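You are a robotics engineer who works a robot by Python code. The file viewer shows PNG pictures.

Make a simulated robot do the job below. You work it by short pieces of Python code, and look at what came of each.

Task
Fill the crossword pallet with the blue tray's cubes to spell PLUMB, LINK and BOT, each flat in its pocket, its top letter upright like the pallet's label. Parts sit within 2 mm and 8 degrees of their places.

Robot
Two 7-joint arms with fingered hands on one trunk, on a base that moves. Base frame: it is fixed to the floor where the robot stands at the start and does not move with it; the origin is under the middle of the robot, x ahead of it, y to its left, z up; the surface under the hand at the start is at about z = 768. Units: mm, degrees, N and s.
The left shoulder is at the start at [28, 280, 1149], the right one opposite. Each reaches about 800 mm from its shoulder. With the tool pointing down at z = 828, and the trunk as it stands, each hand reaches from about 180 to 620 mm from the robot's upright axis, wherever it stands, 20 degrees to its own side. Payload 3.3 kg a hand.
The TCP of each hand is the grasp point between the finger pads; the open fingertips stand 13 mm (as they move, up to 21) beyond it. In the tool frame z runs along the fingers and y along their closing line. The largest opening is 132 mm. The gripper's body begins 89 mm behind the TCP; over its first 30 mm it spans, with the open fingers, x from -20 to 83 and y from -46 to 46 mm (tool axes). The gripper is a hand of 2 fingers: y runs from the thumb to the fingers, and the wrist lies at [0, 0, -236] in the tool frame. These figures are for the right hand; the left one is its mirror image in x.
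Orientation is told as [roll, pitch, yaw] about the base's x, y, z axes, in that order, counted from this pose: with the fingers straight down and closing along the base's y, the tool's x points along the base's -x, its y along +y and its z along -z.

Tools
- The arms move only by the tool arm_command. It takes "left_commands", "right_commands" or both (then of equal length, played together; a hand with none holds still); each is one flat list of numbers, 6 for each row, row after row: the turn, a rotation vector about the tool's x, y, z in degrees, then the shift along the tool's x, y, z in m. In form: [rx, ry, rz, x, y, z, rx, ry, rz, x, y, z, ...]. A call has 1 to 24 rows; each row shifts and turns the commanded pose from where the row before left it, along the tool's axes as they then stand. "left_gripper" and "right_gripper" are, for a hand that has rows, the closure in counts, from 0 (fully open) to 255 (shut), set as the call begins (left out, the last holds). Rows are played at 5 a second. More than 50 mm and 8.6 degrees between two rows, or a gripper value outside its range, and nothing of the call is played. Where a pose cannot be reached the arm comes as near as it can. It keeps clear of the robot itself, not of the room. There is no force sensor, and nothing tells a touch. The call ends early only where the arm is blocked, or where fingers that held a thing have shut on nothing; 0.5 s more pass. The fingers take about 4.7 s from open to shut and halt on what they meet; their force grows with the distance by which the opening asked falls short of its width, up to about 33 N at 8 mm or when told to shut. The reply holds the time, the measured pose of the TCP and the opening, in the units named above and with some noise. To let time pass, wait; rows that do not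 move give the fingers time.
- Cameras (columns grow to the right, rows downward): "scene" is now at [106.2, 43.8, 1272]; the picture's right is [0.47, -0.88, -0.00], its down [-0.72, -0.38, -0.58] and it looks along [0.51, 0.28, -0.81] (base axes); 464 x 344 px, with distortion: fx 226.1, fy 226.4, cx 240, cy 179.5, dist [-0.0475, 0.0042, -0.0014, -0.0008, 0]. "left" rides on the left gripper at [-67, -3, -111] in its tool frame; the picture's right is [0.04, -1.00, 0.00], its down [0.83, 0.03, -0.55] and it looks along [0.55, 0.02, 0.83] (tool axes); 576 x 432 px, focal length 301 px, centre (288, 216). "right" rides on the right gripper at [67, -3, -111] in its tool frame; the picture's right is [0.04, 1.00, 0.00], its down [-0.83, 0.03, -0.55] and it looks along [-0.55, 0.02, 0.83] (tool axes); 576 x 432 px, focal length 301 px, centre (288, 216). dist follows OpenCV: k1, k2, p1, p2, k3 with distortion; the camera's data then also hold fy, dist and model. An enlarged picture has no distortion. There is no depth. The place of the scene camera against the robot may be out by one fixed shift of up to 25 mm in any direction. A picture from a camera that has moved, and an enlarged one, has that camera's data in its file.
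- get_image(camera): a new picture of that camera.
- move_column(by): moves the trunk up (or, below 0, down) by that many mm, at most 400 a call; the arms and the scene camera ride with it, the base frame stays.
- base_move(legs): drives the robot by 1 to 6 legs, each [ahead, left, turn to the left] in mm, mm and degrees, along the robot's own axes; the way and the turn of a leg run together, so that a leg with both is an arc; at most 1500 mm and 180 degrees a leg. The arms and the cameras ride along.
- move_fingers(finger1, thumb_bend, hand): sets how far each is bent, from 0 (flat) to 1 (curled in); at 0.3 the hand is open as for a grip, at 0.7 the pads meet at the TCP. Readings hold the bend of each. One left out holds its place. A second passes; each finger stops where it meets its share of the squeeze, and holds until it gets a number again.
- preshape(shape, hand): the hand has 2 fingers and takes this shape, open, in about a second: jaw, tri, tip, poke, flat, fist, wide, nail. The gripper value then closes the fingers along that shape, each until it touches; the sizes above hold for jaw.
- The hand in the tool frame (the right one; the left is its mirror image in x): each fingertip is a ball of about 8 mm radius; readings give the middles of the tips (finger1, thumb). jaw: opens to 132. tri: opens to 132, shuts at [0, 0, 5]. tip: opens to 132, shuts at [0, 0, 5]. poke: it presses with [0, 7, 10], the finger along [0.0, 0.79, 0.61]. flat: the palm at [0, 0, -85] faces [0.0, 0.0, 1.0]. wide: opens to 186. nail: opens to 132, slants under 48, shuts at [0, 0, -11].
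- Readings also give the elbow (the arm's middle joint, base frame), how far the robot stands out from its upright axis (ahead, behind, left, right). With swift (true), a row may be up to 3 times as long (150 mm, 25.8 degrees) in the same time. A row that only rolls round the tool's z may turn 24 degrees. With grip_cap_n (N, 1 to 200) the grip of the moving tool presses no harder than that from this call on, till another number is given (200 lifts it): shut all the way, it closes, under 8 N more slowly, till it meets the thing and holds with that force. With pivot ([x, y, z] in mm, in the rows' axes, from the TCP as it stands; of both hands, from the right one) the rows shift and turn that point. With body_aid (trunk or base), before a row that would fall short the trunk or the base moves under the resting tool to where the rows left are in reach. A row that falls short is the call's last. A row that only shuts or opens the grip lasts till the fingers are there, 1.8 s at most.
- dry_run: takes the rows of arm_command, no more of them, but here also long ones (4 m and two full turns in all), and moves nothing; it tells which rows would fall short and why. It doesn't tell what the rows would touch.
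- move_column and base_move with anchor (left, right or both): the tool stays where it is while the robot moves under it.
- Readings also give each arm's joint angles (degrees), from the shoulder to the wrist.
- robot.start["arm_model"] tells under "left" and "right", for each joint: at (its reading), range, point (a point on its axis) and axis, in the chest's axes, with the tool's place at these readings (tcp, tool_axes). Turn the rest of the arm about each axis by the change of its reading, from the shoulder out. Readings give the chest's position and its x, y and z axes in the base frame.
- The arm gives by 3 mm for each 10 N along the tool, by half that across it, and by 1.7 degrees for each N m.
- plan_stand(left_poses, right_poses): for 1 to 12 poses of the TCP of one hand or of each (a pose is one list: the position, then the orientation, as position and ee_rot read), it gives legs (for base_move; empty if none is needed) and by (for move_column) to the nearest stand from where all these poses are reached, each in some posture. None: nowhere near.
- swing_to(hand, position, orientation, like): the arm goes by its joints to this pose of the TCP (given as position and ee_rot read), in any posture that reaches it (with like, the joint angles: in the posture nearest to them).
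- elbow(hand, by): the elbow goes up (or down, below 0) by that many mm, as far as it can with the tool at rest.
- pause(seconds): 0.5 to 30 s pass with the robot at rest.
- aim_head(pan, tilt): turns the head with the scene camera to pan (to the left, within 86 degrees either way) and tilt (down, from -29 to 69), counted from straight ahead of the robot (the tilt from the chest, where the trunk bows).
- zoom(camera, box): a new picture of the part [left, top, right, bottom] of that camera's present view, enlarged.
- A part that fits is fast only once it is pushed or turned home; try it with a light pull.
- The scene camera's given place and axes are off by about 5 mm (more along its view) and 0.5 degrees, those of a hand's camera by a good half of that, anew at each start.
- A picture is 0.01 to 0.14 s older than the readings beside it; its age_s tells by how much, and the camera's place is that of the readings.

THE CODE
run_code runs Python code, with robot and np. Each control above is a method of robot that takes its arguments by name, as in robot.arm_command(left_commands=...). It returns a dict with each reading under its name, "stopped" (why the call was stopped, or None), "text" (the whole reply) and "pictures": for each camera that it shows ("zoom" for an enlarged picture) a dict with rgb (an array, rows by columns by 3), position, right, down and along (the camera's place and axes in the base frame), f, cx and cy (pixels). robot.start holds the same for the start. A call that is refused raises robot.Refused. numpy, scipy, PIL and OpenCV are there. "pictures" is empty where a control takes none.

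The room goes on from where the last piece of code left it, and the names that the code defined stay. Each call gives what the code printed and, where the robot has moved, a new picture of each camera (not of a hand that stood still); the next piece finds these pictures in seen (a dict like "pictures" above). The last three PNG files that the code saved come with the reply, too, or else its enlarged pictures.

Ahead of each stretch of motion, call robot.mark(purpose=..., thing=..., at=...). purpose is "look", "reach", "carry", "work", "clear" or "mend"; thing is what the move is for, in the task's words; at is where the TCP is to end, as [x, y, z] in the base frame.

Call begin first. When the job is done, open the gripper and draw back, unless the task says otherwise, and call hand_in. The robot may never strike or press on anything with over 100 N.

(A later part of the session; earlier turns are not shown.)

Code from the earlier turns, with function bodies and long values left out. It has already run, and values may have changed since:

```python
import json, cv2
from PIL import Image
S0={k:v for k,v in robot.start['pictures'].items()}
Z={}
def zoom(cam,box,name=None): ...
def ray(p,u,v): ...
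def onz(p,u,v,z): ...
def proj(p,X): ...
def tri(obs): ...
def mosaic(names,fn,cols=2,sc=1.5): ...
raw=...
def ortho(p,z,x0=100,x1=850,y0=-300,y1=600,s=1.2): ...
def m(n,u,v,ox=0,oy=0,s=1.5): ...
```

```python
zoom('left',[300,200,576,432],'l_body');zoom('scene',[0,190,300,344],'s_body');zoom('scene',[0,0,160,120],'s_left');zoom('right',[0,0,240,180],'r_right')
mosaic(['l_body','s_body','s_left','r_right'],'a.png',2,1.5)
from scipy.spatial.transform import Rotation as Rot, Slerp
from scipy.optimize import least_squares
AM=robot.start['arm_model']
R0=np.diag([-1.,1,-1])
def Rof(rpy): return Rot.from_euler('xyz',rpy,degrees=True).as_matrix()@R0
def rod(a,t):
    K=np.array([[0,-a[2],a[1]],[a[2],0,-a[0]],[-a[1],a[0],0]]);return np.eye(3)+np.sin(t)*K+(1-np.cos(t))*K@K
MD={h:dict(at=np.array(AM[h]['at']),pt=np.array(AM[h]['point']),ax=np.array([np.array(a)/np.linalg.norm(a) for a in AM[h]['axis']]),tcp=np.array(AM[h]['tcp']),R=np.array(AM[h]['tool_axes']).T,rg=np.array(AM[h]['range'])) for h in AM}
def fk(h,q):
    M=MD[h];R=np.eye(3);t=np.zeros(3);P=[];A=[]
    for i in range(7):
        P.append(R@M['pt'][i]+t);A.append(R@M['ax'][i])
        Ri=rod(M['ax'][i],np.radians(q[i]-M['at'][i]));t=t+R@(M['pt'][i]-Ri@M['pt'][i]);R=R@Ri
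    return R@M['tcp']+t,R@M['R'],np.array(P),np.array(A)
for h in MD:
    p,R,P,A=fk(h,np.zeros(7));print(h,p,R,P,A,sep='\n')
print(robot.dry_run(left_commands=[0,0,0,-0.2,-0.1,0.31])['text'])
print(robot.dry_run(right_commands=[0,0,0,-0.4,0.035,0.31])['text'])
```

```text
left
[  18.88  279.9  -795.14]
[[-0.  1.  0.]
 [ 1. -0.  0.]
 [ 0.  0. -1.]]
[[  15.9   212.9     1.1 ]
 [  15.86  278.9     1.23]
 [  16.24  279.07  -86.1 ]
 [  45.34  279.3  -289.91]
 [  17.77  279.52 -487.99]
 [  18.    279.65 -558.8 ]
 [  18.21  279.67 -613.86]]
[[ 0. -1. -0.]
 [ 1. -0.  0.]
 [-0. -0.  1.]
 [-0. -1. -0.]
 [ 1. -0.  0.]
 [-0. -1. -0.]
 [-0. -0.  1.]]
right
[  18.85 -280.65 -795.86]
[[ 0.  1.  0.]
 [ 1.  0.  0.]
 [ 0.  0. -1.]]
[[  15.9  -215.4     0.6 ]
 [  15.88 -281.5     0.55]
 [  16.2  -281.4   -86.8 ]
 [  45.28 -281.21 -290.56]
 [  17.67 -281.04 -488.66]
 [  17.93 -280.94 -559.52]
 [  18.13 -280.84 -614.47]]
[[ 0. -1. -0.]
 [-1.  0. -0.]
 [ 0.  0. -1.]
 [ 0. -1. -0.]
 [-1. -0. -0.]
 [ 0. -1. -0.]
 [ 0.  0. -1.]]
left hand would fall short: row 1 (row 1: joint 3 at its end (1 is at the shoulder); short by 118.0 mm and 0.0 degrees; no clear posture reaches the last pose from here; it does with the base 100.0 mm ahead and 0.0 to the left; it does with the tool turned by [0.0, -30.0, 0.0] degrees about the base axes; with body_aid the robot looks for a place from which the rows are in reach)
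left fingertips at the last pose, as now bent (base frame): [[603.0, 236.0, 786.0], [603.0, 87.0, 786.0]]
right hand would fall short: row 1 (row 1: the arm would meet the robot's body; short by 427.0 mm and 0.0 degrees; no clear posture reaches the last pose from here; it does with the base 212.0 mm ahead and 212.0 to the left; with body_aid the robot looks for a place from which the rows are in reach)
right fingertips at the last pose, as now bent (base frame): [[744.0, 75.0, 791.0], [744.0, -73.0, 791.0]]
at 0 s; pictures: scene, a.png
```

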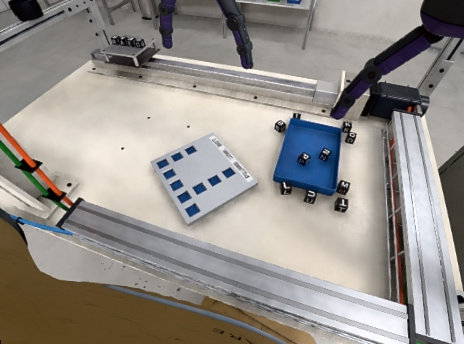

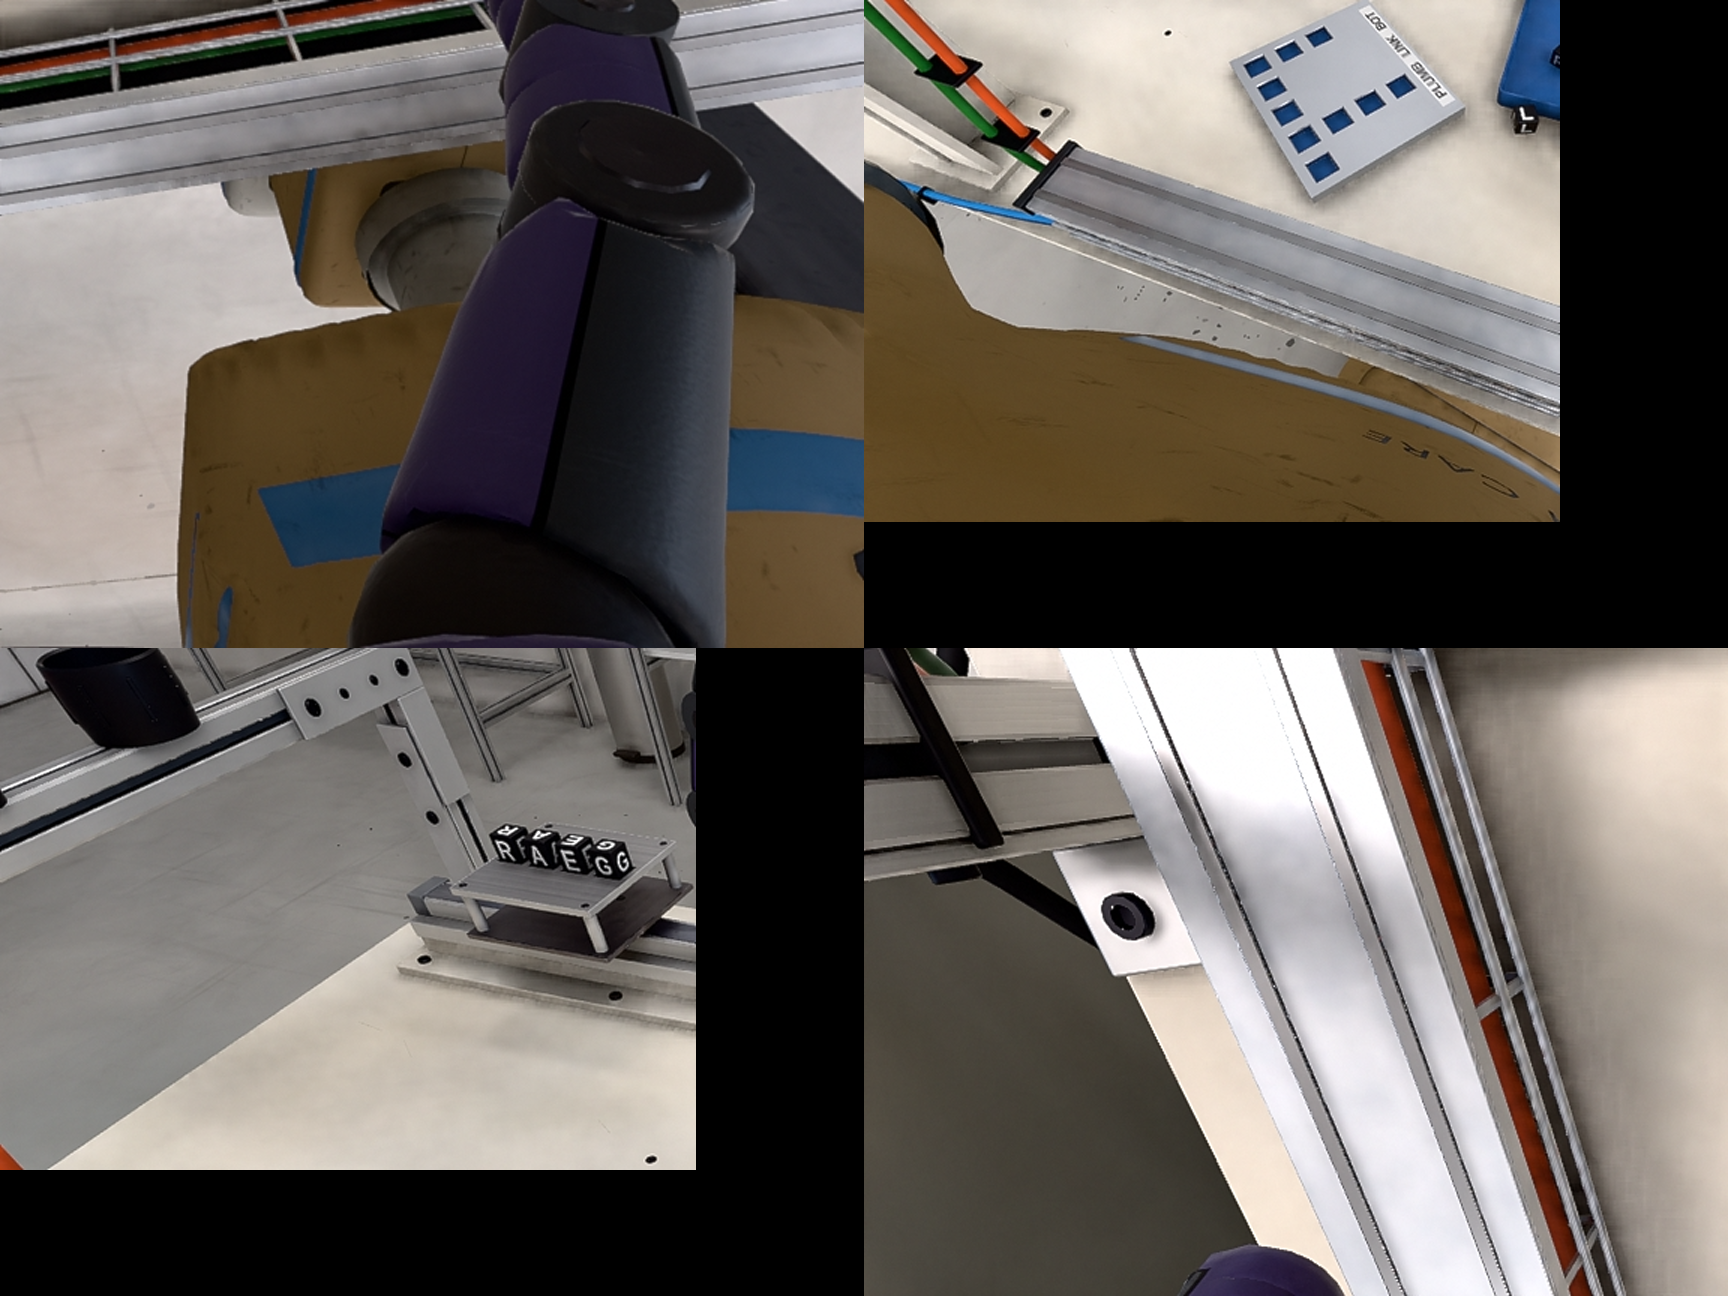

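```python
robot.mark(purpose='look',thing='posts and beams beside the table',at=[345,-32,1105])
r=robot.aim_head(pan=55,tilt=15);HL=r['pictures']['scene']
r=robot.aim_head(pan=-35,tilt=15);HR=r['pictures']['scene']
print(r['text'])
mosaic([HL['rgb']],'a.png',1,2.5);mosaic([HR['rgb']],'b.png',1,2.5)
for p in (HL,HR):print({a:b for a,b in p.items() if a!='rgb'})
```

```text
Traceback (most recent call last):
  File "code8", line 3, in <module>
    r=robot.aim_head(pan=55,tilt=15);HL=r['pictures']['scene']
                                        ~~~~~~~~~~~~~^^^^^^^^^
KeyError: 'scene'
at 1 s; pictures: scene
```

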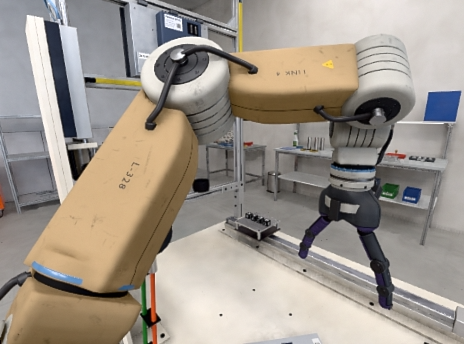

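```python
HL=seen['scene']
r=robot.aim_head(pan=-35,tilt=15);HR=robot.get_image(camera='scene')['pictures']['scene']
print(r['text'])
mosaic([HL['rgb']],'a.png',1,2.5);mosaic([HR['rgb']],'b.png',1,2.5)
for p in (HL,HR):print({a:b for a,b in p.items() if a!='rgb'})
```

```text
time_s: 3.5
left_position: [402.8, 262.8, 1099.8]
left_ee_rot: [-0.1, 0.1, 0.0]
left_grip_width: 132.0
left_shape: jaw
left_bend: [0.3, 0.3]
left_fingertips: [[-0.4, 73.7, 4.8], [-0.1, -75.6, 4.7]]
left_joint angles: [147.7, 18.9, -128.6, 84.2, -83.8, 52.1, -130.4]
left_elbow: [203.4, 354.7, 1372.1]
right_position: [345.3, -32.2, 1104.9]
right_ee_rot: [-0.2, 0.1, 0.1]
right_grip_width: 131.6
right_shape: jaw
right_bend: [0.3, 0.3]
right_fingertips: [[0.2, 74.2, 5.3], [0.0, -74.4, 5.2]]
right_joint angles: [145.2, -10.0, -107.7, 72.2, -83.9, 57.5, 76.6]
right_elbow: [206.3, -202.2, 1370.3]
trunk travel left (down, up): [-431.0, 330.0]
robot x, y, heading: [-1.3, -1.0, 0.2]
stands out: [495.0, 280.0, 430.0, 339.0]
chest position: [12.8, 1.8, 1148.7]
chest axes: [[0.9991, 0.0, -0.0433], [0.0, 1.0, -0.0011], [0.0433, 0.0011, 0.9991]]
head pan, tilt: [-35.1, 15.0]
{'position': array([  96.7,  100.6, 1346.8]), 'right': array([ 0.82, -0.57, -0.  ]), 'down': array([-0.15, -0.21, -0.97]), 'along': array([ 0.55,  0.79, -0.26]), 'f': 226.1, 'cx': 240.0, 'cy': 179.5, 'fy': 226.4, 'dist': array([-0.05,  0.  , -0.  , -0.  ,  0.  ]), 'model': 'radial', 'age_s': 0.044}
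{'position': array([ 126.3,  -68.1, 1346.9]), 'right': array([-0.57, -0.82,  0.  ]), 'down': array([-0.21,  0.15, -0.97]), 'along': array([ 0.79, -0.56, -0.26]), 'f': 226.1, 'cx': 240.0, 'cy': 179.5, 'fy': 226.4, 'dist': array([-0.05,  0.  , -0.  , -0.  ,  0.  ]), 'model': 'radial', 'age_s': 0.028}
at 4 s; pictures: scene, a.png, b.png
```

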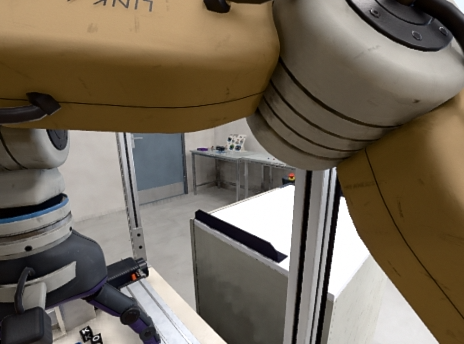

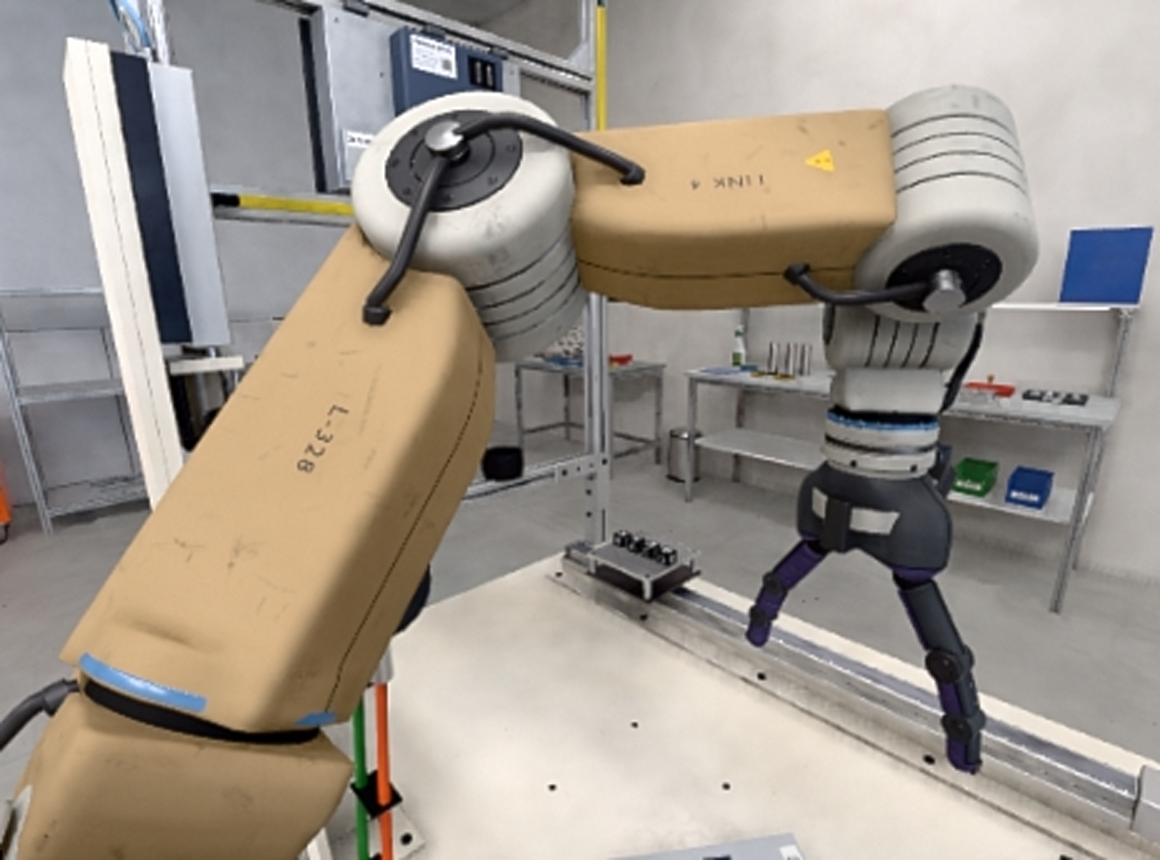

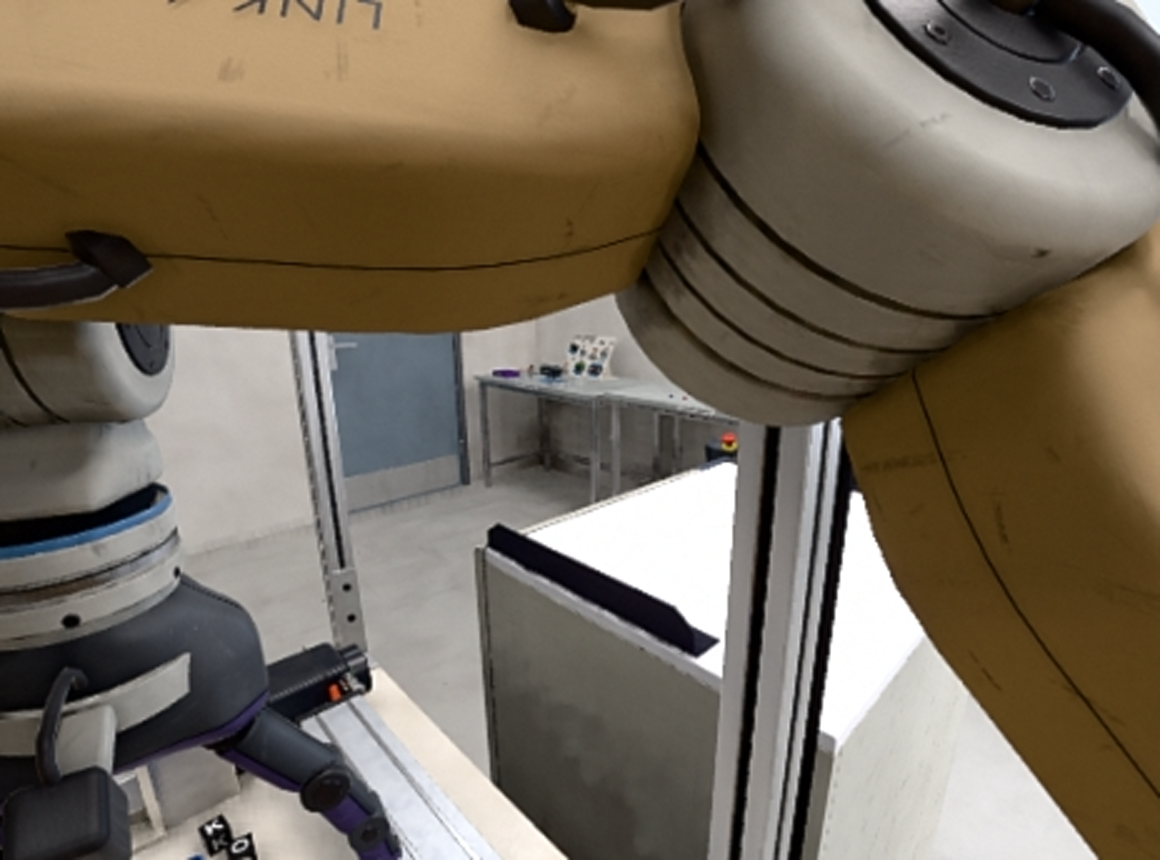

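```python
import time
def ik(h,p,R,q0,zonly=False,it=60,wmid=0.0):
    M=MD[h];q=np.array(q0,float);lo=M['rg'][:,0]+2;hi=M['rg'][:,1]-2
    for k in range(it):
        t,Rt,P,A=fk(h,q)
        er=np.cross(Rt[:,2],R[:,2]) if zonly else Rot.from_matrix(R@Rt.T).as_rotvec()
        e=np.r_[p-t,200*er]
        if np.linalg.norm(e)<0.5: return q,True
        J=np.r_[np.cross(A,t-P).T,200*A.T]
        if zonly: J[3:]=(np.eye(3)-np.outer(Rt[:,2],Rt[:,2]))@J[3:]
        free=np.ones(7,bool)
        for _ in range(3):
            Jf=J*free;dq=np.degrees(Jf.T@np.linalg.solve(Jf@Jf.T+100*np.eye(6),e))
            bad=((q<=lo)&(dq<0))|((q>=hi)&(dq>0))
            if not bad.any():break
            free&=~bad
        dq*=min(1,20/np.abs(dq).max());q=np.clip(q+dq,lo,hi)
    return q,False
rng=np.random.default_rng(0)
t0=time.time()
for dz in (-360,-280):
  print('right arm; TCP',dz,'from the shoulder; columns: bearing (left +); cell: elbow z over shoulder, J5, J6')
  bs=[-100,-80,-60,-40,-20,0,20,40]
  print('    ',bs)
  for rr in (180,240,300,380,440,470,500):
    row=[]
    for b in bs:
        p=np.array([16+rr*np.cos(np.radians(b)),-281+rr*np.sin(np.radians(b)),dz]);s='      -      '
        for q0 in ([90,max(-b+30,0),-90,70,-70,70,0],[120,max(-b+30,0),-120,70,-70,70,0],[50,max(-b+30,0),-70,90,-80,0,0],[0,80,-10,90,-80,0,0]):
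            q,ok=ik('right',p,R0,q0,True,30)
            if ok: s='%4d %4d %4d'%(fk('right',q)[2][3][2],q[4],q[5]);break
        row.append(s)
    print(rr,' |'.join(row))
print(time.time()-t0)
```

```text
right arm; TCP -360 from the shoulder; columns: bearing (left +); cell: elbow z over shoulder, J5, J6
     [-100, -80, -60, -40, -20, 0, 20, 40]
180       -       |      -       |      -       |      -       |      -       |      -       |      -       |      -      
240   17  -70  -10 |   6  -73  -11 |   3  -74  -11 | -10  -78  -11 | -18  -81  -11 | -20  -81  -11 | -19  -81  -11 | -19  -81  -11
300    5  -73   -5 |  25  -67   -4 |   1  -74   -5 |  -3  -76   -6 |   1  -74   -5 |   3  -74   -5 |   6  -73   -5 |   3  -74   -5
380   31  -63    6 |  30  -63    5 |  -4  -76    0 |   8  -71    2 |  12  -70    2 |  16  -68    3 |  19  -67    4 |  23  -66    4
440   27  -61   16 |  27  -61   16 |  -5  -75    5 |  17  -65   13 |  16  -66   13 |  21  -64   14 |  22  -63   14 |  18  -65   13
470   19  -60   23 |  25  -57   25 |  12  -64   20 |  11  -64   20 |   9  -65   19 |  12  -64   20 |  13  -63   21 | -11  -76    9
500    5  -56   35 |  22  -43   40 |  -5  -63   32 |  -6  -64   32 |  -3  -62   33 |  -2  -61   34 |  -1  -60   34 |      -      
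right arm; TCP -280 from the shoulder; columns: bearing (left +); cell: elbow z over shoulder, J5, J6
     [-100, -80, -60, -40, -20, 0, 20, 40]
180       -       |      -       |      -       |      -       |      -       |      -       |      -       |      -      
240  221    3    4 |  51  -82    6 |  51  -82    6 |  56  -80    6 |  53  -81    6 |  52  -81    6 |  51  -81    6 |  51  -82    6
300       -       |  63  -78    7 |  50  -82    6 |  66  -77    7 |  53  -81    7 |  53  -81    7 |  61  -78    7 |  63  -78    7
380   84  -69   15 |  76  -72   13 |  48  -82    9 |  51  -81    9 |  57  -79   10 |  67  -75   12 |  74  -72   13 |  83  -69   14
440   82  -66   23 |  82  -66   23 |  52  -79   14 |  68  -72   19 |  64  -74   18 |  73  -70   21 |  79  -68   22 |  73  -70   21
470   73  -66   29 |  87  -57   33 |  66  -70   26 |  57  -74   23 |  63  -71   25 |  66  -70   26 |  68  -68   27 |  69  -68   28
500   57  -64   39 |  84  -42   46 |  33  -79   31 |  48  -70   36 |  52  -67   38 |  57  -64   39 |  56  -65   39 |      -      
0.6895029544830322
at 4 s; pictures: none, as the robot has not moved
```

```python
def ray(p,u,v):
    a=(u-p['cx'])/p['f'];b=(v-p['cy'])/p.get('fy',p['f'])
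    if 'dist' in p:
        a,b=cv2.undistortPoints(np.array([[[a,b]]],float),np.eye(3),np.array(p['dist'],float))[0,0]
    d=p['along']+p['right']*a+p['down']*b
    return np.array(p['position'],float),d/np.linalg.norm(d)
for n,(u,v) in dict(coltopL=(64,75),coltop=(68,40),coltopR=(108,43),collow=(150,505),collowR=(185,480),unitTR=(193,68),unitBR=(230,343),plate=(245,362),blk=(430,580),cab=(380,800),lamp=(503,462),farpost=(600,300)).items():
    o,d=ray(HL,u/2.5,v/2.5);print(n,[ (o+d*(y-o[1])/d[1]).round() for y in (520,600,680)])
for n,(u,v) in dict(pl1=(1068,110),pl2=(990,192),g1=(1005,170),c1=(1013,97)).items(): print(n,onz(*m('s_body',u,v,864),778))
print('plate',tri([m('s_fr',214,105),(S0['left'],72,232)]))
print('clip',tri([m('s_fr',195,163),m('l_fr',1065,480,864)]))
print('post',[onz(*m('r_right',u,v,864,648),778) for u,v in [(1128,915),(1140,838),(1090,710)]])
for u,v in [(725,700),(830,700)]:
    o,d=ray(HR,u/2.5,v/2.5);print([(o+d*(y-o[1])/d[1]).round() for y in (-300,-330,-360)])
zoom('left',[0,170,200,400],'l_col');mosaic(['l_col'],'a.png',1,1.5)
```

```text
coltopL [array([  51.,  520., 1462.]), array([  43.,  600., 1484.]), array([  34.,  680., 1506.])]
coltop [array([  56.,  520., 1479.]), array([  48.,  600., 1504.]), array([  40.,  680., 1529.])]
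coltopR [array([  73.,  520., 1480.]), array([  68.,  600., 1506.]), array([  63.,  680., 1531.])]
collow [array([  52.,  520., 1225.]), array([  43.,  600., 1202.]), array([  34.,  680., 1179.])]
collowR [array([  72.,  520., 1238.]), array([  67.,  600., 1217.]), array([  63.,  680., 1196.])]
unitTR [array([ 111.,  520., 1474.]), array([ 113.,  600., 1499.]), array([ 116.,  680., 1523.])]
unitBR [array([ 109.,  520., 1320.]), array([ 111.,  600., 1315.]), array([ 114.,  680., 1310.])]
plate [array([ 116.,  520., 1308.]), array([ 119.,  600., 1301.]), array([ 123.,  680., 1293.])]
blk [array([ 221.,  520., 1124.]), array([ 244.,  600., 1081.]), array([ 268.,  680., 1039.])]
cab [array([158., 520., 931.]), array([170., 600., 852.]), array([182., 680., 772.])]
lamp [array([ 291.,  520., 1212.]), array([ 328.,  600., 1187.]), array([ 365.,  680., 1161.])]
farpost [array([ 391.,  520., 1343.]), array([ 447.,  600., 1343.]), array([ 503.,  680., 1342.])]
pl1 [200.35 591.12 778.  ]
pl2 [ 85.72 574.14 778.  ]
g1 [110.87 584.23 778.  ]
c1 [181.43 668.48 778.  ]
plate (array([182.94, 628.54, 785.64]), [17.0, 17.0])
clip (array([150.39, 453.82, 897.4 ]), [5.2, 5.2])
post [array([ 353.33, -317.68,  778.  ]), array([ 327.67, -304.58,  778.  ]), array([ 289.69, -308.25,  778.  ])]
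[array([ 321., -300., 1107.]), array([ 346., -330., 1077.]), array([ 371., -360., 1046.])]
[array([ 253., -300., 1152.]), array([ 270., -330., 1127.]), array([ 286., -360., 1101.])]
at 4 s; pictures: a.png
```

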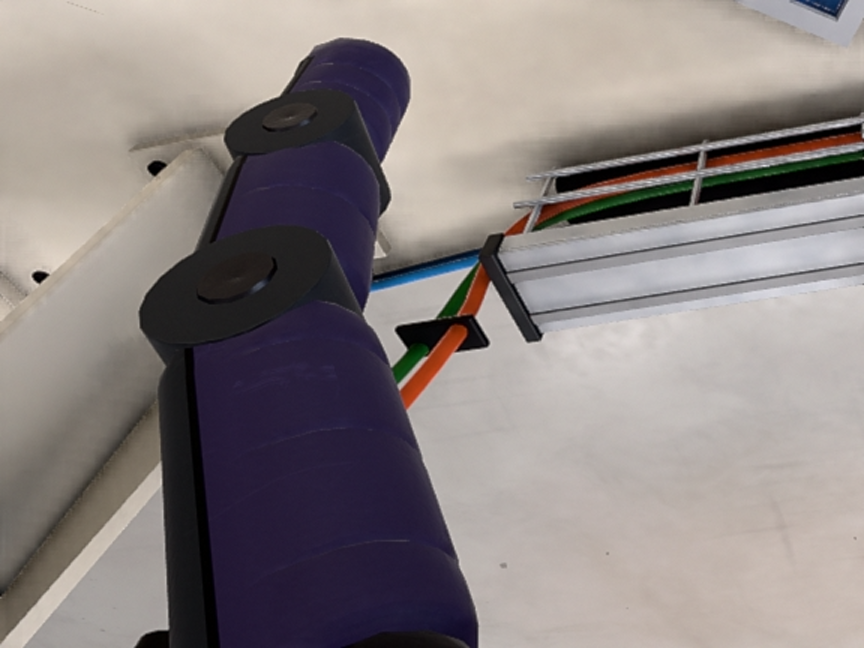

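```python
def Rz(a): return Rot.from_euler('z',a,degrees=True).as_matrix()
def dirv(a): return np.array([np.cos(np.radians(a)),np.sin(np.radians(a)),0])
def wrap(a): return (a+180)%360-180
UP=153.7
GRID=dict(P=(0,0),L=(1,0),U=(2,0),M=(3,0),B=(4,0),I=(1,1),N=(1,2),K=(1,3),O=(4,1),T=(4,2))
PK={k:np.array([276,262,784.])+45*i*dirv(UP-90)-45*j*dirv(UP) for k,(i,j) in GRID.items()}
CU=dict(T=(456,-49,193,'H'),U=(444,27,98.6,'V'),M=(510,-40,2,'V'),L=(440,91,33,'H'),P=(553,81,-106,'V'),N=(597,33,-99.5,'H'),O=(705,-19,92.4,'H'),K=(747,3,15.5,'H'),B=(652,193,-22,'V'),I=(710,160,12,'H'))
def rowsof(p,R,poses):
    out=[]
    for p2,R2 in poses:
        out+=list(Rot.from_matrix(R.T@R2).as_rotvec(degrees=True))+list(R.T@(np.array(p2)-p)/1000);p,R=np.array(p2,float),R2
    return [float(x) for x in out]
CH=np.array(r['chest axes']).T;CP=np.array(r['chest position'])
def sim(S,h,up,k,flip,sym=0,verbose=False):
    base=np.array([S[0],S[1],0])-Rz(h)@np.array([28,-280,0]);base[2]=up
    x,y,u,g=CU[k];psi=wrap(u+(90 if g=='V' else 0)+180*flip);d=wrap(UP-u+180*sym)
    W=[([430,190,860],h+0.),([x,y,845],h+wrap(psi-h)),([x,y,790],h+wrap(psi-h)),([x,y,835],h+wrap(psi-h)),(PK[k]+[0,0,51],h+wrap(psi-h)+d),(PK[k]+[0,0,15],h+wrap(psi-h)+d)]
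    loc=lambda p,a:(CH.T@(Rz(-h)@(np.array(p)-base)-CP),CH.T@Rz(a-h)@R0)
    q,ok=ik('right',*loc(*W[0]),[90,60,-90,90,-70,0,60]);Q=[];E=[]
    for (p1,a1),(p2,a2) in zip(W[:-1],W[1:]):
        for t in np.linspace(0,1,9)[1:]:
            q,o=ik('right',*loc(np.array(p1)*(1-t)+np.array(p2)*t,a1*(1-t)+a2*t),q,it=15);ok&=o;Q.append(q)
            E.append(Rz(h)@(CH@fk('right',q)[2][3]+CP)+base)
    Q=np.array(Q);E=np.array(E)
    return ok,W[1][1],W[-1][1],Q[15].round(),Q[-1].round(),round(np.hypot(E[:,0]-308,E[:,1]+328).min())
for S,h,up,ks in [((165,20),60,40,'TMUL'),((260,-45),68,40,'PNBIKO')]:
    for k in ks:
        for f in (0,1): print(k,f,*sim(S,h,up,k,f))
```

```text
T 0 False 193 153.7 [  86.  113. -112.  114.  -63.   -9. -135.] [  86.   29. -100.   57.  -76.    2.  -65.] 125
T 1 False 13 -26.30000000000001 [  88.  114. -113.  114.  -64.   -9.   45.] [  87.   29. -102.   58.  -75.    3.  116.] 124
M 0 True 92 243.7 [  76.  105. -104.  101.  -60.   -1.  -37.] [  87.   27. -103.   82.  -75.   -2. -129.] 163
M 1 True -88 63.69999999999999 [  80.  105. -106.  100.  -62.   -2.  142.] [  87.   27. -103.   82.  -75.   -2.   51.] 162
U 0 True 188.60000000000002 243.70000000000002 [  71.  100.  -99.  119.  -62.  -11. -112.] [  86.   33. -100.   97.  -77.   -7. -120.] 190
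U 1 True 8.600000000000023 63.70000000000002 [ 71. 100. -99. 119. -62. -11.  68.] [  86.   33. -100.   97.  -77.   -7.   60.] 189
L 0 True 33 153.7 [  90.   88. -113.  118.  -67.  -12.   55.] [  90.   36. -108.  111.  -72.   -9.  -20.] 253
L 1 False 213 333.7 [  92.   88. -115.  118.  -67.  -12. -125.] [ 113.   11. -145.  121.  -44.   -8. -170.] 253
P 0 False -16 -116.30000000000001 [  88.   84. -110.  109.  -68.   -8.  107.] [  -0.   -3.  -14.  121.   -8. -113.  116.] 271
P 1 True 164 63.69999999999999 [  91.   84. -113.  109.  -67.   -8.  -73.] [  87.   24. -104.  112.  -77.  -11.   92.] 318
N 0 False -99.5 -206.3 [ 129.   96. -145.   99.  -71.   -6.  170.] [ 168.  145. -145.   61.  -82.   10.  170.] 208
N 1 True 80.5 -26.30000000000001 [  93.   92. -114.  101.  -67.   -4.   -5.] [  88.   39. -104.  106.  -74.   -8.  160.] 284
B 0 True 68 243.7 [  88.   57. -111.   57.  -68.   11.    3.] [  96.    3. -132.   54.  -56.   26. -118.] 403
B 1 False -112 63.69999999999999 [ 72.  56. -75.  48. -81.  -7. 170.] [  90.    4. -117.   46.  -68.   17.   50.] 403
I 0 True 12 153.7 [  83.   49. -116.   25.  -68.   27.   39.] [  88.   31. -105.  104.  -74.   -7.  -13.] 391
I 1 False 192 333.7 [  87.   51. -126.   35.  -62.   30. -132.] [ 112.   11. -145.  112.  -40.   -0. -170.] 392
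K 0 True 15.5 153.7 [  79.   71. -111.   35.  -66.   24.   22.] [  89.   47. -107.  107.  -72.   -7.  -27.] 325
K 1 False 195.5 333.7 [  82.   72. -116.   37.  -64.   25. -155.] [ 112.   22. -145.  120.  -49.  -11. -170.] 324
O 0 False 92.39999999999998 153.69999999999996 [  87.   87. -112.   65.  -64.   11.  -44.] [  89.   13. -111.   51.  -71.   11.  -46.] 297
O 1 False -87.60000000000002 -26.30000000000004 [  87.   87. -112.   65.  -64.   11.  136.] [  89.   13. -111.   51.  -71.   11.  134.] 297
at 4 s; pictures: none, as the robot has not moved
```

```python
ST=r
def cur(h='right'): return np.array(ST[h+'_position'],float),Rof(ST[h+'_ee_rot'])
YAW=dict(L=(33,153.7),T=(193,153.7),M=(92,243.7),U=(188.6,243.7),P=(164,63.7),B=(68,243.7),I=(192,153.7),N=(80.5,153.7),K=(15.5,153.7),O=(92.4,153.7))
def dry(S,h,up,ks,lift=45):
    base=np.array([S[0],S[1],0])-Rz(h)@np.array([28,-280,0]);base[2]=up
    W=[([430,190,860],h+0.)]
    for k in ks:
        x,y=CU[k][:2];a,b=YAW[k]
        W+=[([x,y,792+lift],a),([x,y,792],a),([x,y,792+lift],a),(PK[k]+[0,0,8+lift],b),(PK[k]+[0,0,15],b),(PK[k]+[0,0,45],b)]
    poses=[(np.array([420,20,900.]),Rz(20)@R0)]+[(Rz(-h)@(np.array(p)-base),Rz(a-h)@R0) for p,a in W]
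    t=robot.dry_run(right_commands=rowsof(*cur(),poses))['text']
    print(S,h,up,base.round(),ks,t.split('\n')[0][:400])
for up in (0,40):
    for ks in ('LTM','UPN'): dry((165,10),58,up,ks)
    for ks in ('BI','KO'): dry((260,-45),68,up,ks)
for tp in ([240,200,1100],[220,180,1100],[260,210,1100],[240,150,1080]):
    print(tp,robot.dry_run(left_commands=rowsof(*cur('left'),[(np.array(tp,float),R0)]),right_commands=rowsof(*cur(),[(np.array([420,20,900.]),Rz(20)@R0)]))['text'])
    q=np.array(ST['left_joint angles'])
    for t in np.linspace(0,1,10): q,ok=ik('left',CH.T@(cur('left')[0]*(1-t)+np.array(tp)*t-CP),CH.T@R0,q)
    print(ok,q,CH@fk('left',q)[2][3]+CP)
print('table edge',[ (onz(*m('s_body',u,v,864),768),round(onz(*m('s_body',u,v,864),768)@dirv(10))) for u,v in [(960,213),(1340,352),(1555,432)]])
zoom('right',[450,85,546,157],'r_pk');zoom('left',[250,40,346,112],'l_pk');zoom('scene',[190,155,267,213],'s_pk')
mosaic(['r_pk','l_pk','s_pk'],'a.png',2,1.5)
```

```text
(165, 10) 58 0 [-87. 135.   0.] LTM right hand would fall short: row 1, 3, 5, 9, 10, 11, 12, 15, 16, 17, 18 (row 1: the arm would meet the robot's body; short by 124.0 mm and 11.0 degrees; another posture of the arm reaches the last pose; with body_aid the robot looks for a place from which the rows are in reach)
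(165, 10) 58 0 [-87. 135.   0.] UPN right hand would fall short: row 1, 3, 4, 5, 6 (row 1: the arm would meet the robot's body; short by 124.0 mm and 11.0 degrees; another posture of the arm reaches the last pose; with body_aid the robot looks for a place from which the rows are in reach)
(260, -45) 68 0 [-10.  34.   0.] BI right hand would fall short: row 1 (row 1: the arm would meet the robot's body; short by 124.0 mm and 11.0 degrees; another posture of the arm reaches the last pose; with body_aid the robot looks for a place from which the rows are in reach)
(260, -45) 68 0 [-10.  34.   0.] KO right hand would fall short: row 1, 3, 9, 10, 11, 12 (row 1: the arm would meet the robot's body; short by 124.0 mm and 11.0 degrees; another posture of the arm reaches the last pose; with body_aid the robot looks for a place from which the rows are in reach)
(165, 10) 58 40 [-87. 135.  40.] LTM right hand would fall short: row 1 (row 1: the arm would meet the robot's body; short by 124.0 mm and 11.0 degrees; another posture of the arm reaches the last pose; with body_aid the robot looks for a place from which the rows are in reach)
(165, 10) 58 40 [-87. 135.  40.] UPN right hand would fall short: row 1 (row 1: the arm would meet the robot's body; short by 124.0 mm and 11.0 degrees; another posture of the arm reaches the last pose; with body_aid the robot looks for a place from which the rows are in reach)
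(260, -45) 68 40 [-10.  34.  40.] BI right hand would fall short: row 1 (row 1: the arm would meet the robot's body; short by 124.0 mm and 11.0 degrees; another posture of the arm reaches the last pose; with body_aid the robot looks for a place from which the rows are in reach)
(260, -45) 68 40 [-10.  34.  40.] KO right hand would fall short: row 1 (row 1: the arm would meet the robot's body; short by 124.0 mm and 11.0 degrees; another posture of the arm reaches the last pose; with body_aid the robot looks for a place from which the rows are in reach)
[240, 200, 1100] right hand would fall short: row 1 (row 1: the arm would meet the robot's body; short by 124.0 mm and 11.0 degrees; no clear posture reaches the last pose from here; it does with the base 100.0 mm ahead and 0.0 to the left; it does with the tool turned by [14.0, 5.0, 0.0] degrees about the base axes; with body_aid the robot looks for a place from which the rows are in reach)
left fingertips at the last pose, as now bent (base frame): [[240.0, 273.0, 1096.0], [240.0, 124.0, 1095.0]]
right fingertips at the last pose, as now bent (base frame): [[394.0, 88.0, 897.0], [444.0, -51.0, 896.0]]
True [154.7   31.26 -98.73 126.83 -74.46  56.83 -80.41] [ 154.44  407.94 1380.41]
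[220, 180, 1100] right hand would fall short: row 1 (row 1: the arm would meet the robot's body; short by 124.0 mm and 11.0 degrees; no clear posture reaches the last pose from here; it does with the base 100.0 mm ahead and 0.0 to the left; it does with the tool turned by [14.0, 5.0, 0.0] degrees about the base axes; with body_aid the robot looks for a place from which the rows are in reach)
left fingertips at the last pose, as now bent (base frame): [[220.0, 253.0, 1096.0], [220.0, 104.0, 1095.0]]
right fingertips at the last pose, as now bent (base frame): [[394.0, 88.0, 897.0], [444.0, -51.0, 896.0]]
True [153.79  29.37 -93.14 129.16 -71.2   58.14 -71.32] [ 157.7   398.95 1383.36]
[260, 210, 1100] right hand would fall short: row 1 (row 1: the arm would meet the robot's body; short by 124.0 mm and 11.0 degrees; no clear posture reaches the last pose from here; it does with the base 100.0 mm ahead and 0.0 to the left; it does with the tool turned by [14.0, 5.0, 0.0] degrees about the base axes; with body_aid the robot looks for a place from which the rows are in reach)
left fingertips at the last pose, as now bent (base frame): [[260.0, 283.0, 1096.0], [260.0, 134.0, 1095.0]]
right fingertips at the last pose, as now bent (base frame): [[394.0, 88.0, 897.0], [444.0, -51.0, 896.0]]
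True [ 154.55   31.05 -103.07  123.12  -76.84   55.16  -87.59] [ 157.06  407.31 1379.32]
[240, 150, 1080] right hand would fall short: row 1 (row 1: the arm would meet the robot's body; short by 124.0 mm and 11.0 degrees; no clear posture reaches the last pose from here; it does with the base 100.0 mm ahead and 0.0 to the left; it does with the tool turned by [14.0, 5.0, 0.0] degrees about the base axes; with body_aid the robot looks for a place from which the rows are in reach)
left fingertips at the last pose, as now bent (base frame): [[240.0, 223.0, 1076.0], [240.0, 74.0, 1075.0]]
right fingertips at the last pose, as now bent (base frame): [[394.0, 88.0, 897.0], [444.0, -51.0, 896.0]]
True [148.06  22.98 -93.58 125.39 -70.42  51.9  -69.73] [ 187.12  368.43 1378.69]
table edge [(array([ 54.1 , 590.64, 768.  ]), 156), (array([135.43, 149.48, 768.  ]), 159), (array([170.6, -46.6, 768. ]), 160)]
at 4 s; pictures: scene, a.png
```

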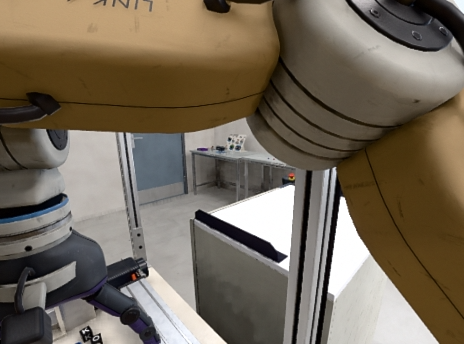

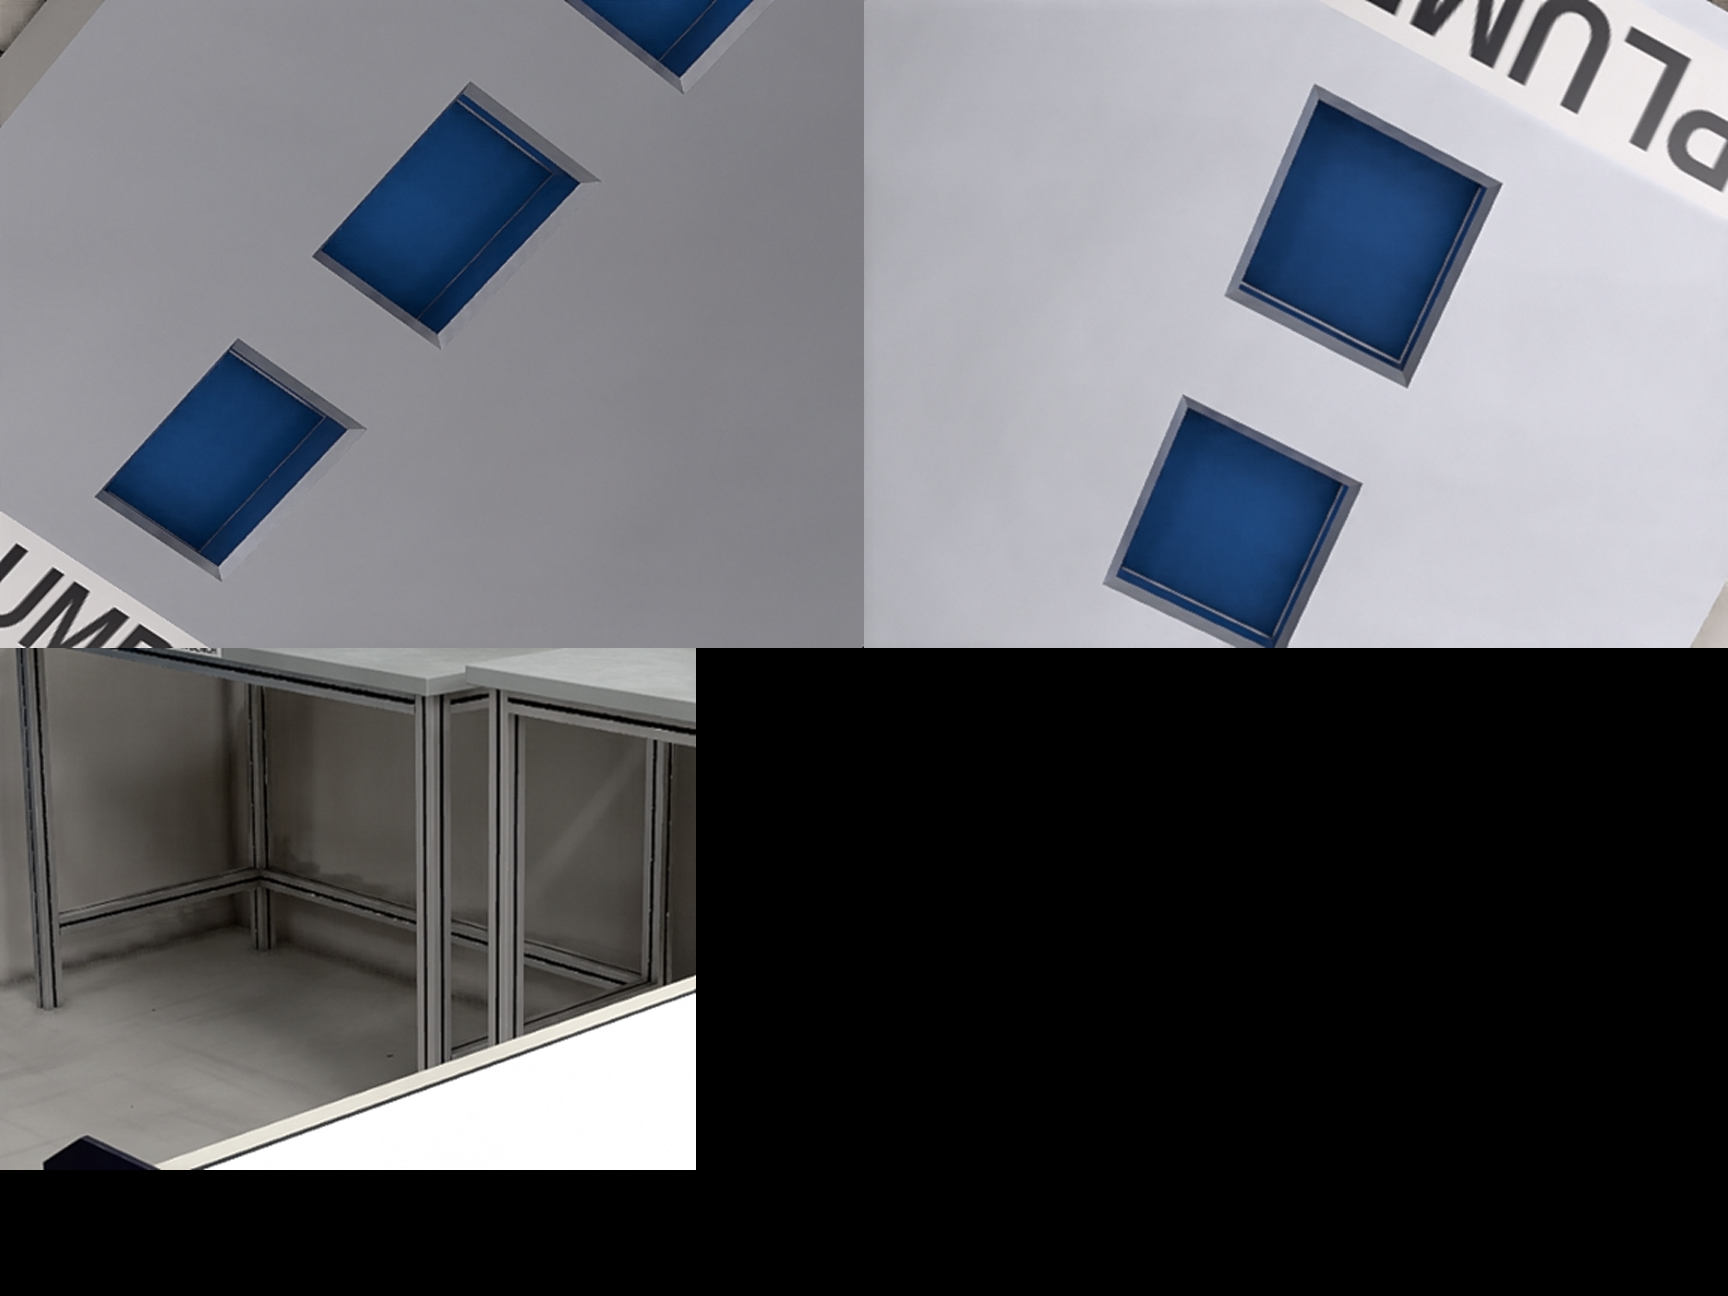

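```python
def dry(S,h,up,ks,lift=45):
    base=np.array([S[0],S[1],0])-Rz(h)@np.array([28,-280,0]);base[2]=up
    W=[([430,190,900],h+0.)]
    for k in ks:
        x,y=CU[k][:2];a,b=YAW[k]
        W+=[([x,y,792+lift],a),([x,y,790],a),([x,y,792+lift],a),(PK[k]+[0,0,8+lift],b),(PK[k]+[0,0,15],b),(PK[k]+[0,0,45],b)]
    poses=[(Rz(-h)@(np.array(p)-base),Rz(a-h)@R0) for p,a in W]
    t=robot.dry_run(right_commands=rowsof(*cur(),poses))['text']
    print(S,h,up,base.round(),ks,t.split('\n')[0][:200])
for up in (60,80):
    for ks in ('LTM','UPN'): dry((165,10),58,up,ks,55)
    for ks in ('BI','KO'): dry((255,-35),68,up,ks,55)
for tp in ([260,120,1095],[290,120,1095],[280,110,1070]):
    q=np.array(ST['left_joint angles'])
    def f(q):
        t,R,_,_=fk('left',q);return np.r_[t-CH.T@(np.array(tp)-CP),200*Rot.from_matrix(CH.T@R0@R.T).as_rotvec(),0.05*(q[4]+84)]
    q=least_squares(f,q,bounds=MD['left']['rg'].T).x
    print(tp,q,CH@fk('left',q)[2][3]+CP,robot.dry_run(left_commands=rowsof(*cur('left'),[(np.array(tp,float),R0)]))['text'].split('\n')[0])
O=[onz(*m('l_pk',u,v,864),784) for u,v in [(1314,84),(1502,183),(1408,388),(1225,295)]]
print('outer',[np.linalg.norm(O[i]-O[i-1]).round(1) for i in range(4)])
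O=[onz(*m('l_pk',u,v,864),781) for u,v in [(1318,99),(1487,189),(1403,372),(1238,289)]]
print('inner',[np.linalg.norm(O[i]-O[i-1]).round(1) for i in range(4)])
O=[onz(*m('r_pk',u,v),784) for u,v in [(470,81),(601,181),(441,349),(312,256)]]
print('outer r',[np.linalg.norm(O[i]-O[i-1]).round(1) for i in range(4)]);c=np.mean(O,0)
cin=c+(O[1]-c)*27/30
for u,v in [(581,182),(553,174)]:
    o,d=ray(*m('r_pk',u,v));t=(cin-o)[:2]@d[:2]/(d[:2]@d[:2]);print(o+t*d,cin)
```

```text
(165, 10) 58 60 [-87. 135.  60.] LTM every row is in reach
(165, 10) 58 60 [-87. 135.  60.] UPN every row is in reach
(255, -35) 68 60 [-15.  44.  60.] BI every row is in reach
(255, -35) 68 60 [-15.  44.  60.] KO every row is in reach
(165, 10) 58 80 [-87. 135.  80.] LTM every row is in reach
(165, 10) 58 80 [-87. 135.  80.] UPN every row is in reach
(255, -35) 68 80 [-15.  44.  80.] BI every row is in reach
(255, -35) 68 80 [-15.  44.  80.] KO every row is in reach
[260, 120, 1095] [141.54  15.46 -86.49 113.3  -84.    50.03 -77.8 ] [ 215.44  331.12 1368.42] every row is in reach
[290, 120, 1095] [142.31  13.72 -93.16 106.28 -84.    49.1  -86.14] [ 215.89  322.37 1369.86] every row is in reach
[280, 110, 1070] [136.51  13.17 -88.07 111.17 -84.    44.4  -78.79] [ 235.79  319.53 1351.9 ] every row is in reach
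outer [np.float64(29.2), np.float64(29.4), np.float64(29.4), np.float64(29.5)]
inner [np.float64(26.5), np.float64(26.7), np.float64(26.4), np.float64(26.7)]
outer r [np.float64(29.6), np.float64(29.6), np.float64(29.6), np.float64(29.5)]
[367.41 283.06 782.59] [367.49 283.03 784.  ]
[367.75 282.96 776.01] [367.49 283.03 784.  ]
at 4 s; pictures: scene
```

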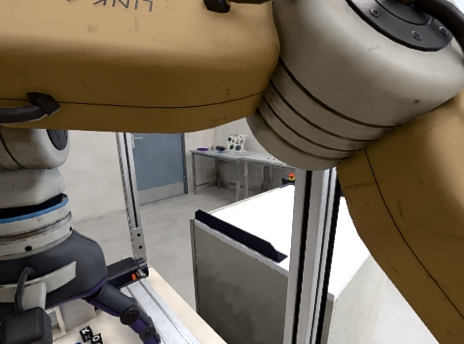

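```python
def show(r,h='right'):
    print('t',r['time_s'],'stop',r['stopped'],'|',r[h+'_position'],r[h+'_ee_rot'],'w',r[h+'_grip_width'],'tips',r[h+'_fingertips'],'q',r[h+'_joint angles'],'elbow',r[h+'_elbow'],'base',r['robot x, y, heading'],'chest',r['chest position'])
def yawof(R): return np.degrees(np.arctan2(-R[1,0],-R[0,0]))
def path(wps,h='right',step=40,astep=8.0,blend=20,ease=True):
    """wps: list of (pos, yaw) ; yaw unwrapped from the present yaw (first within 180)"""
    p,R=cur(h);y0=yawof(R);tilt=Rot.from_matrix(R@(Rz(y0)@R0).T).as_rotvec()
    y0=wps[0][1]+wrap(y0-wps[0][1])
    k=step/astep
    N=[np.r_[p,y0*k]]+[np.r_[np.array(a,float),b*k] for a,b in wps]
    D=[N[0]]
    for i in range(1,len(N)-1):
        a=N[i-1]-N[i];b=N[i+1]-N[i];la=np.linalg.norm(a);lb=np.linalg.norm(b)
        A=N[i]+a/la*min(blend,la/2);B=N[i]+b/lb*min(blend*2,lb/2)
        D+=[(1-t)**2*A+2*t*(1-t)*N[i]+t*t*B for t in np.linspace(0,1,9)]
    D=np.array(D+[N[-1]]);d=np.diff(D,axis=0)
    s=np.r_[0,np.cumsum(np.maximum(np.linalg.norm(d[:,:3],axis=1),np.abs(d[:,3]))+1e-9)]
    n=1
    while True:
        w=np.array([min(1,0.4*(i+1),0.4*(n-i)) for i in range(n)]) if ease else np.ones(n)
        if w.sum()*step>=s[-1]:break
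        n+=1
    u=np.cumsum(w)/w.sum();out=[]
    for t in u:
        v=np.array([np.interp(t*s[-1],s,D[:,j]) for j in range(4)])
        out.append((v[:3],Rot.from_rotvec(tilt*(1-t)).as_matrix()@Rz(v[3]/k)@R0))
    return out
def play(poses,h='right',grip=None,**kw):
    global ST
    rows=rowsof(*cur(h),poses)
    for i in range(0,len(rows),144):
        a={h+'_commands':rows[i:i+144],**kw}
        if grip is not None:a[h+'_gripper']=int(grip)
        ST=robot.arm_command(**a)
        if ST['stopped']: print(ST['text']);raise RuntimeError(ST['stopped'])
    show(ST,h);return ST
def check(poses,h='right'):
    t=robot.dry_run(**{h+'_commands':rowsof(*cur(h),poses[::-1][::(len(poses)+23)//24][::-1])})['text'].split('\n')[0]
    if 'every row' not in t: raise RuntimeError(t)
def go(wps,h='right',grip=None,kw={},**k):
    ps=path(wps,h,**k);check(ps,h);print(len(ps),'rows');return play(ps,h,grip,**kw)
robot.mark(purpose='clear',thing='idle left hand, out of the way for the turn',at=[285,130,1098])
go([([285,130,1098],0)],'left')
print(ST['text'][-300:],ST['pictures'].keys())
robot.mark(purpose='reach',thing='cube L',at=[440,91,790])
ST=robot.move_column(by=70);print(ST['text'])
```

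```text
7 rows
t 6.0 stop None | [285.1, 128.3, 1099.0] [0.1, -0.1, 0.0] w 132.0 tips [[-0.4, 73.7, 4.8], [-0.1, -75.6, 4.7]] q [152.8, 15.0, -104.7, 110.9, -68.6, 54.7, -81.2] elbow [176.1, 329.3, 1397.2] base [-1.3, -1.0, 0.2] chest [11.7, -0.7, 1149.2]
s z of: [100.0, -250.0]
trunk travel left (down, up): [-431.0, 330.0]
robot x, y, heading: [-1.3, -1.0, 0.2]
stands out: [390.0, 280.0, 388.0, 340.0]
chest position: [11.7, -0.7, 1149.2]
chest axes: [[0.9991, 0.0, -0.0426], [0.0, 1.0, -0.0006], [0.0426, 0.0006, 0.9991]]
head pan, tilt: [-35.1, 15.0] dict_keys([])
time_s: 7.4
left_position: [285.9, 128.6, 1167.9]
left_ee_rot: [0.2, -0.1, 0.0]
left_grip_width: 132.0
left_shape: jaw
left_bend: [0.3, 0.3]
left_fingertips: [[-0.4, 73.7, 4.8], [-0.1, -75.6, 4.7]]
left_joint angles: [142.6, 15.4, -93.6, 108.3, -83.5, 50.0, -85.8]
left_elbow: [201.5, 329.1, 1447.0]
right_position: [345.4, -30.9, 1174.2]
right_ee_rot: [-0.1, 0.2, 0.1]
right_grip_width: 131.6
right_shape: jaw
right_bend: [0.3, 0.3]
right_fingertips: [[0.2, 74.2, 5.3], [0.0, -74.4, 5.2]]
right_joint angles: [143.7, -10.6, -108.9, 70.9, -83.6, 57.9, 75.6]
right_elbow: [201.6, -200.1, 1438.3]
trunk travel left (down, up): [-501.0, 260.0]
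robot x, y, heading: [-1.3, -1.0, 0.2]
stands out: [391.0, 280.0, 381.0, 340.0]
chest position: [8.7, 0.7, 1219.6]
chest axes: [[0.9997, 0.0, -0.0227], [0.0, 1.0, -0.0007], [0.0227, 0.0007, 0.9997]]
head pan, tilt: [-35.1, 15.0]
at 7 s; pictures: scene, right, left
```

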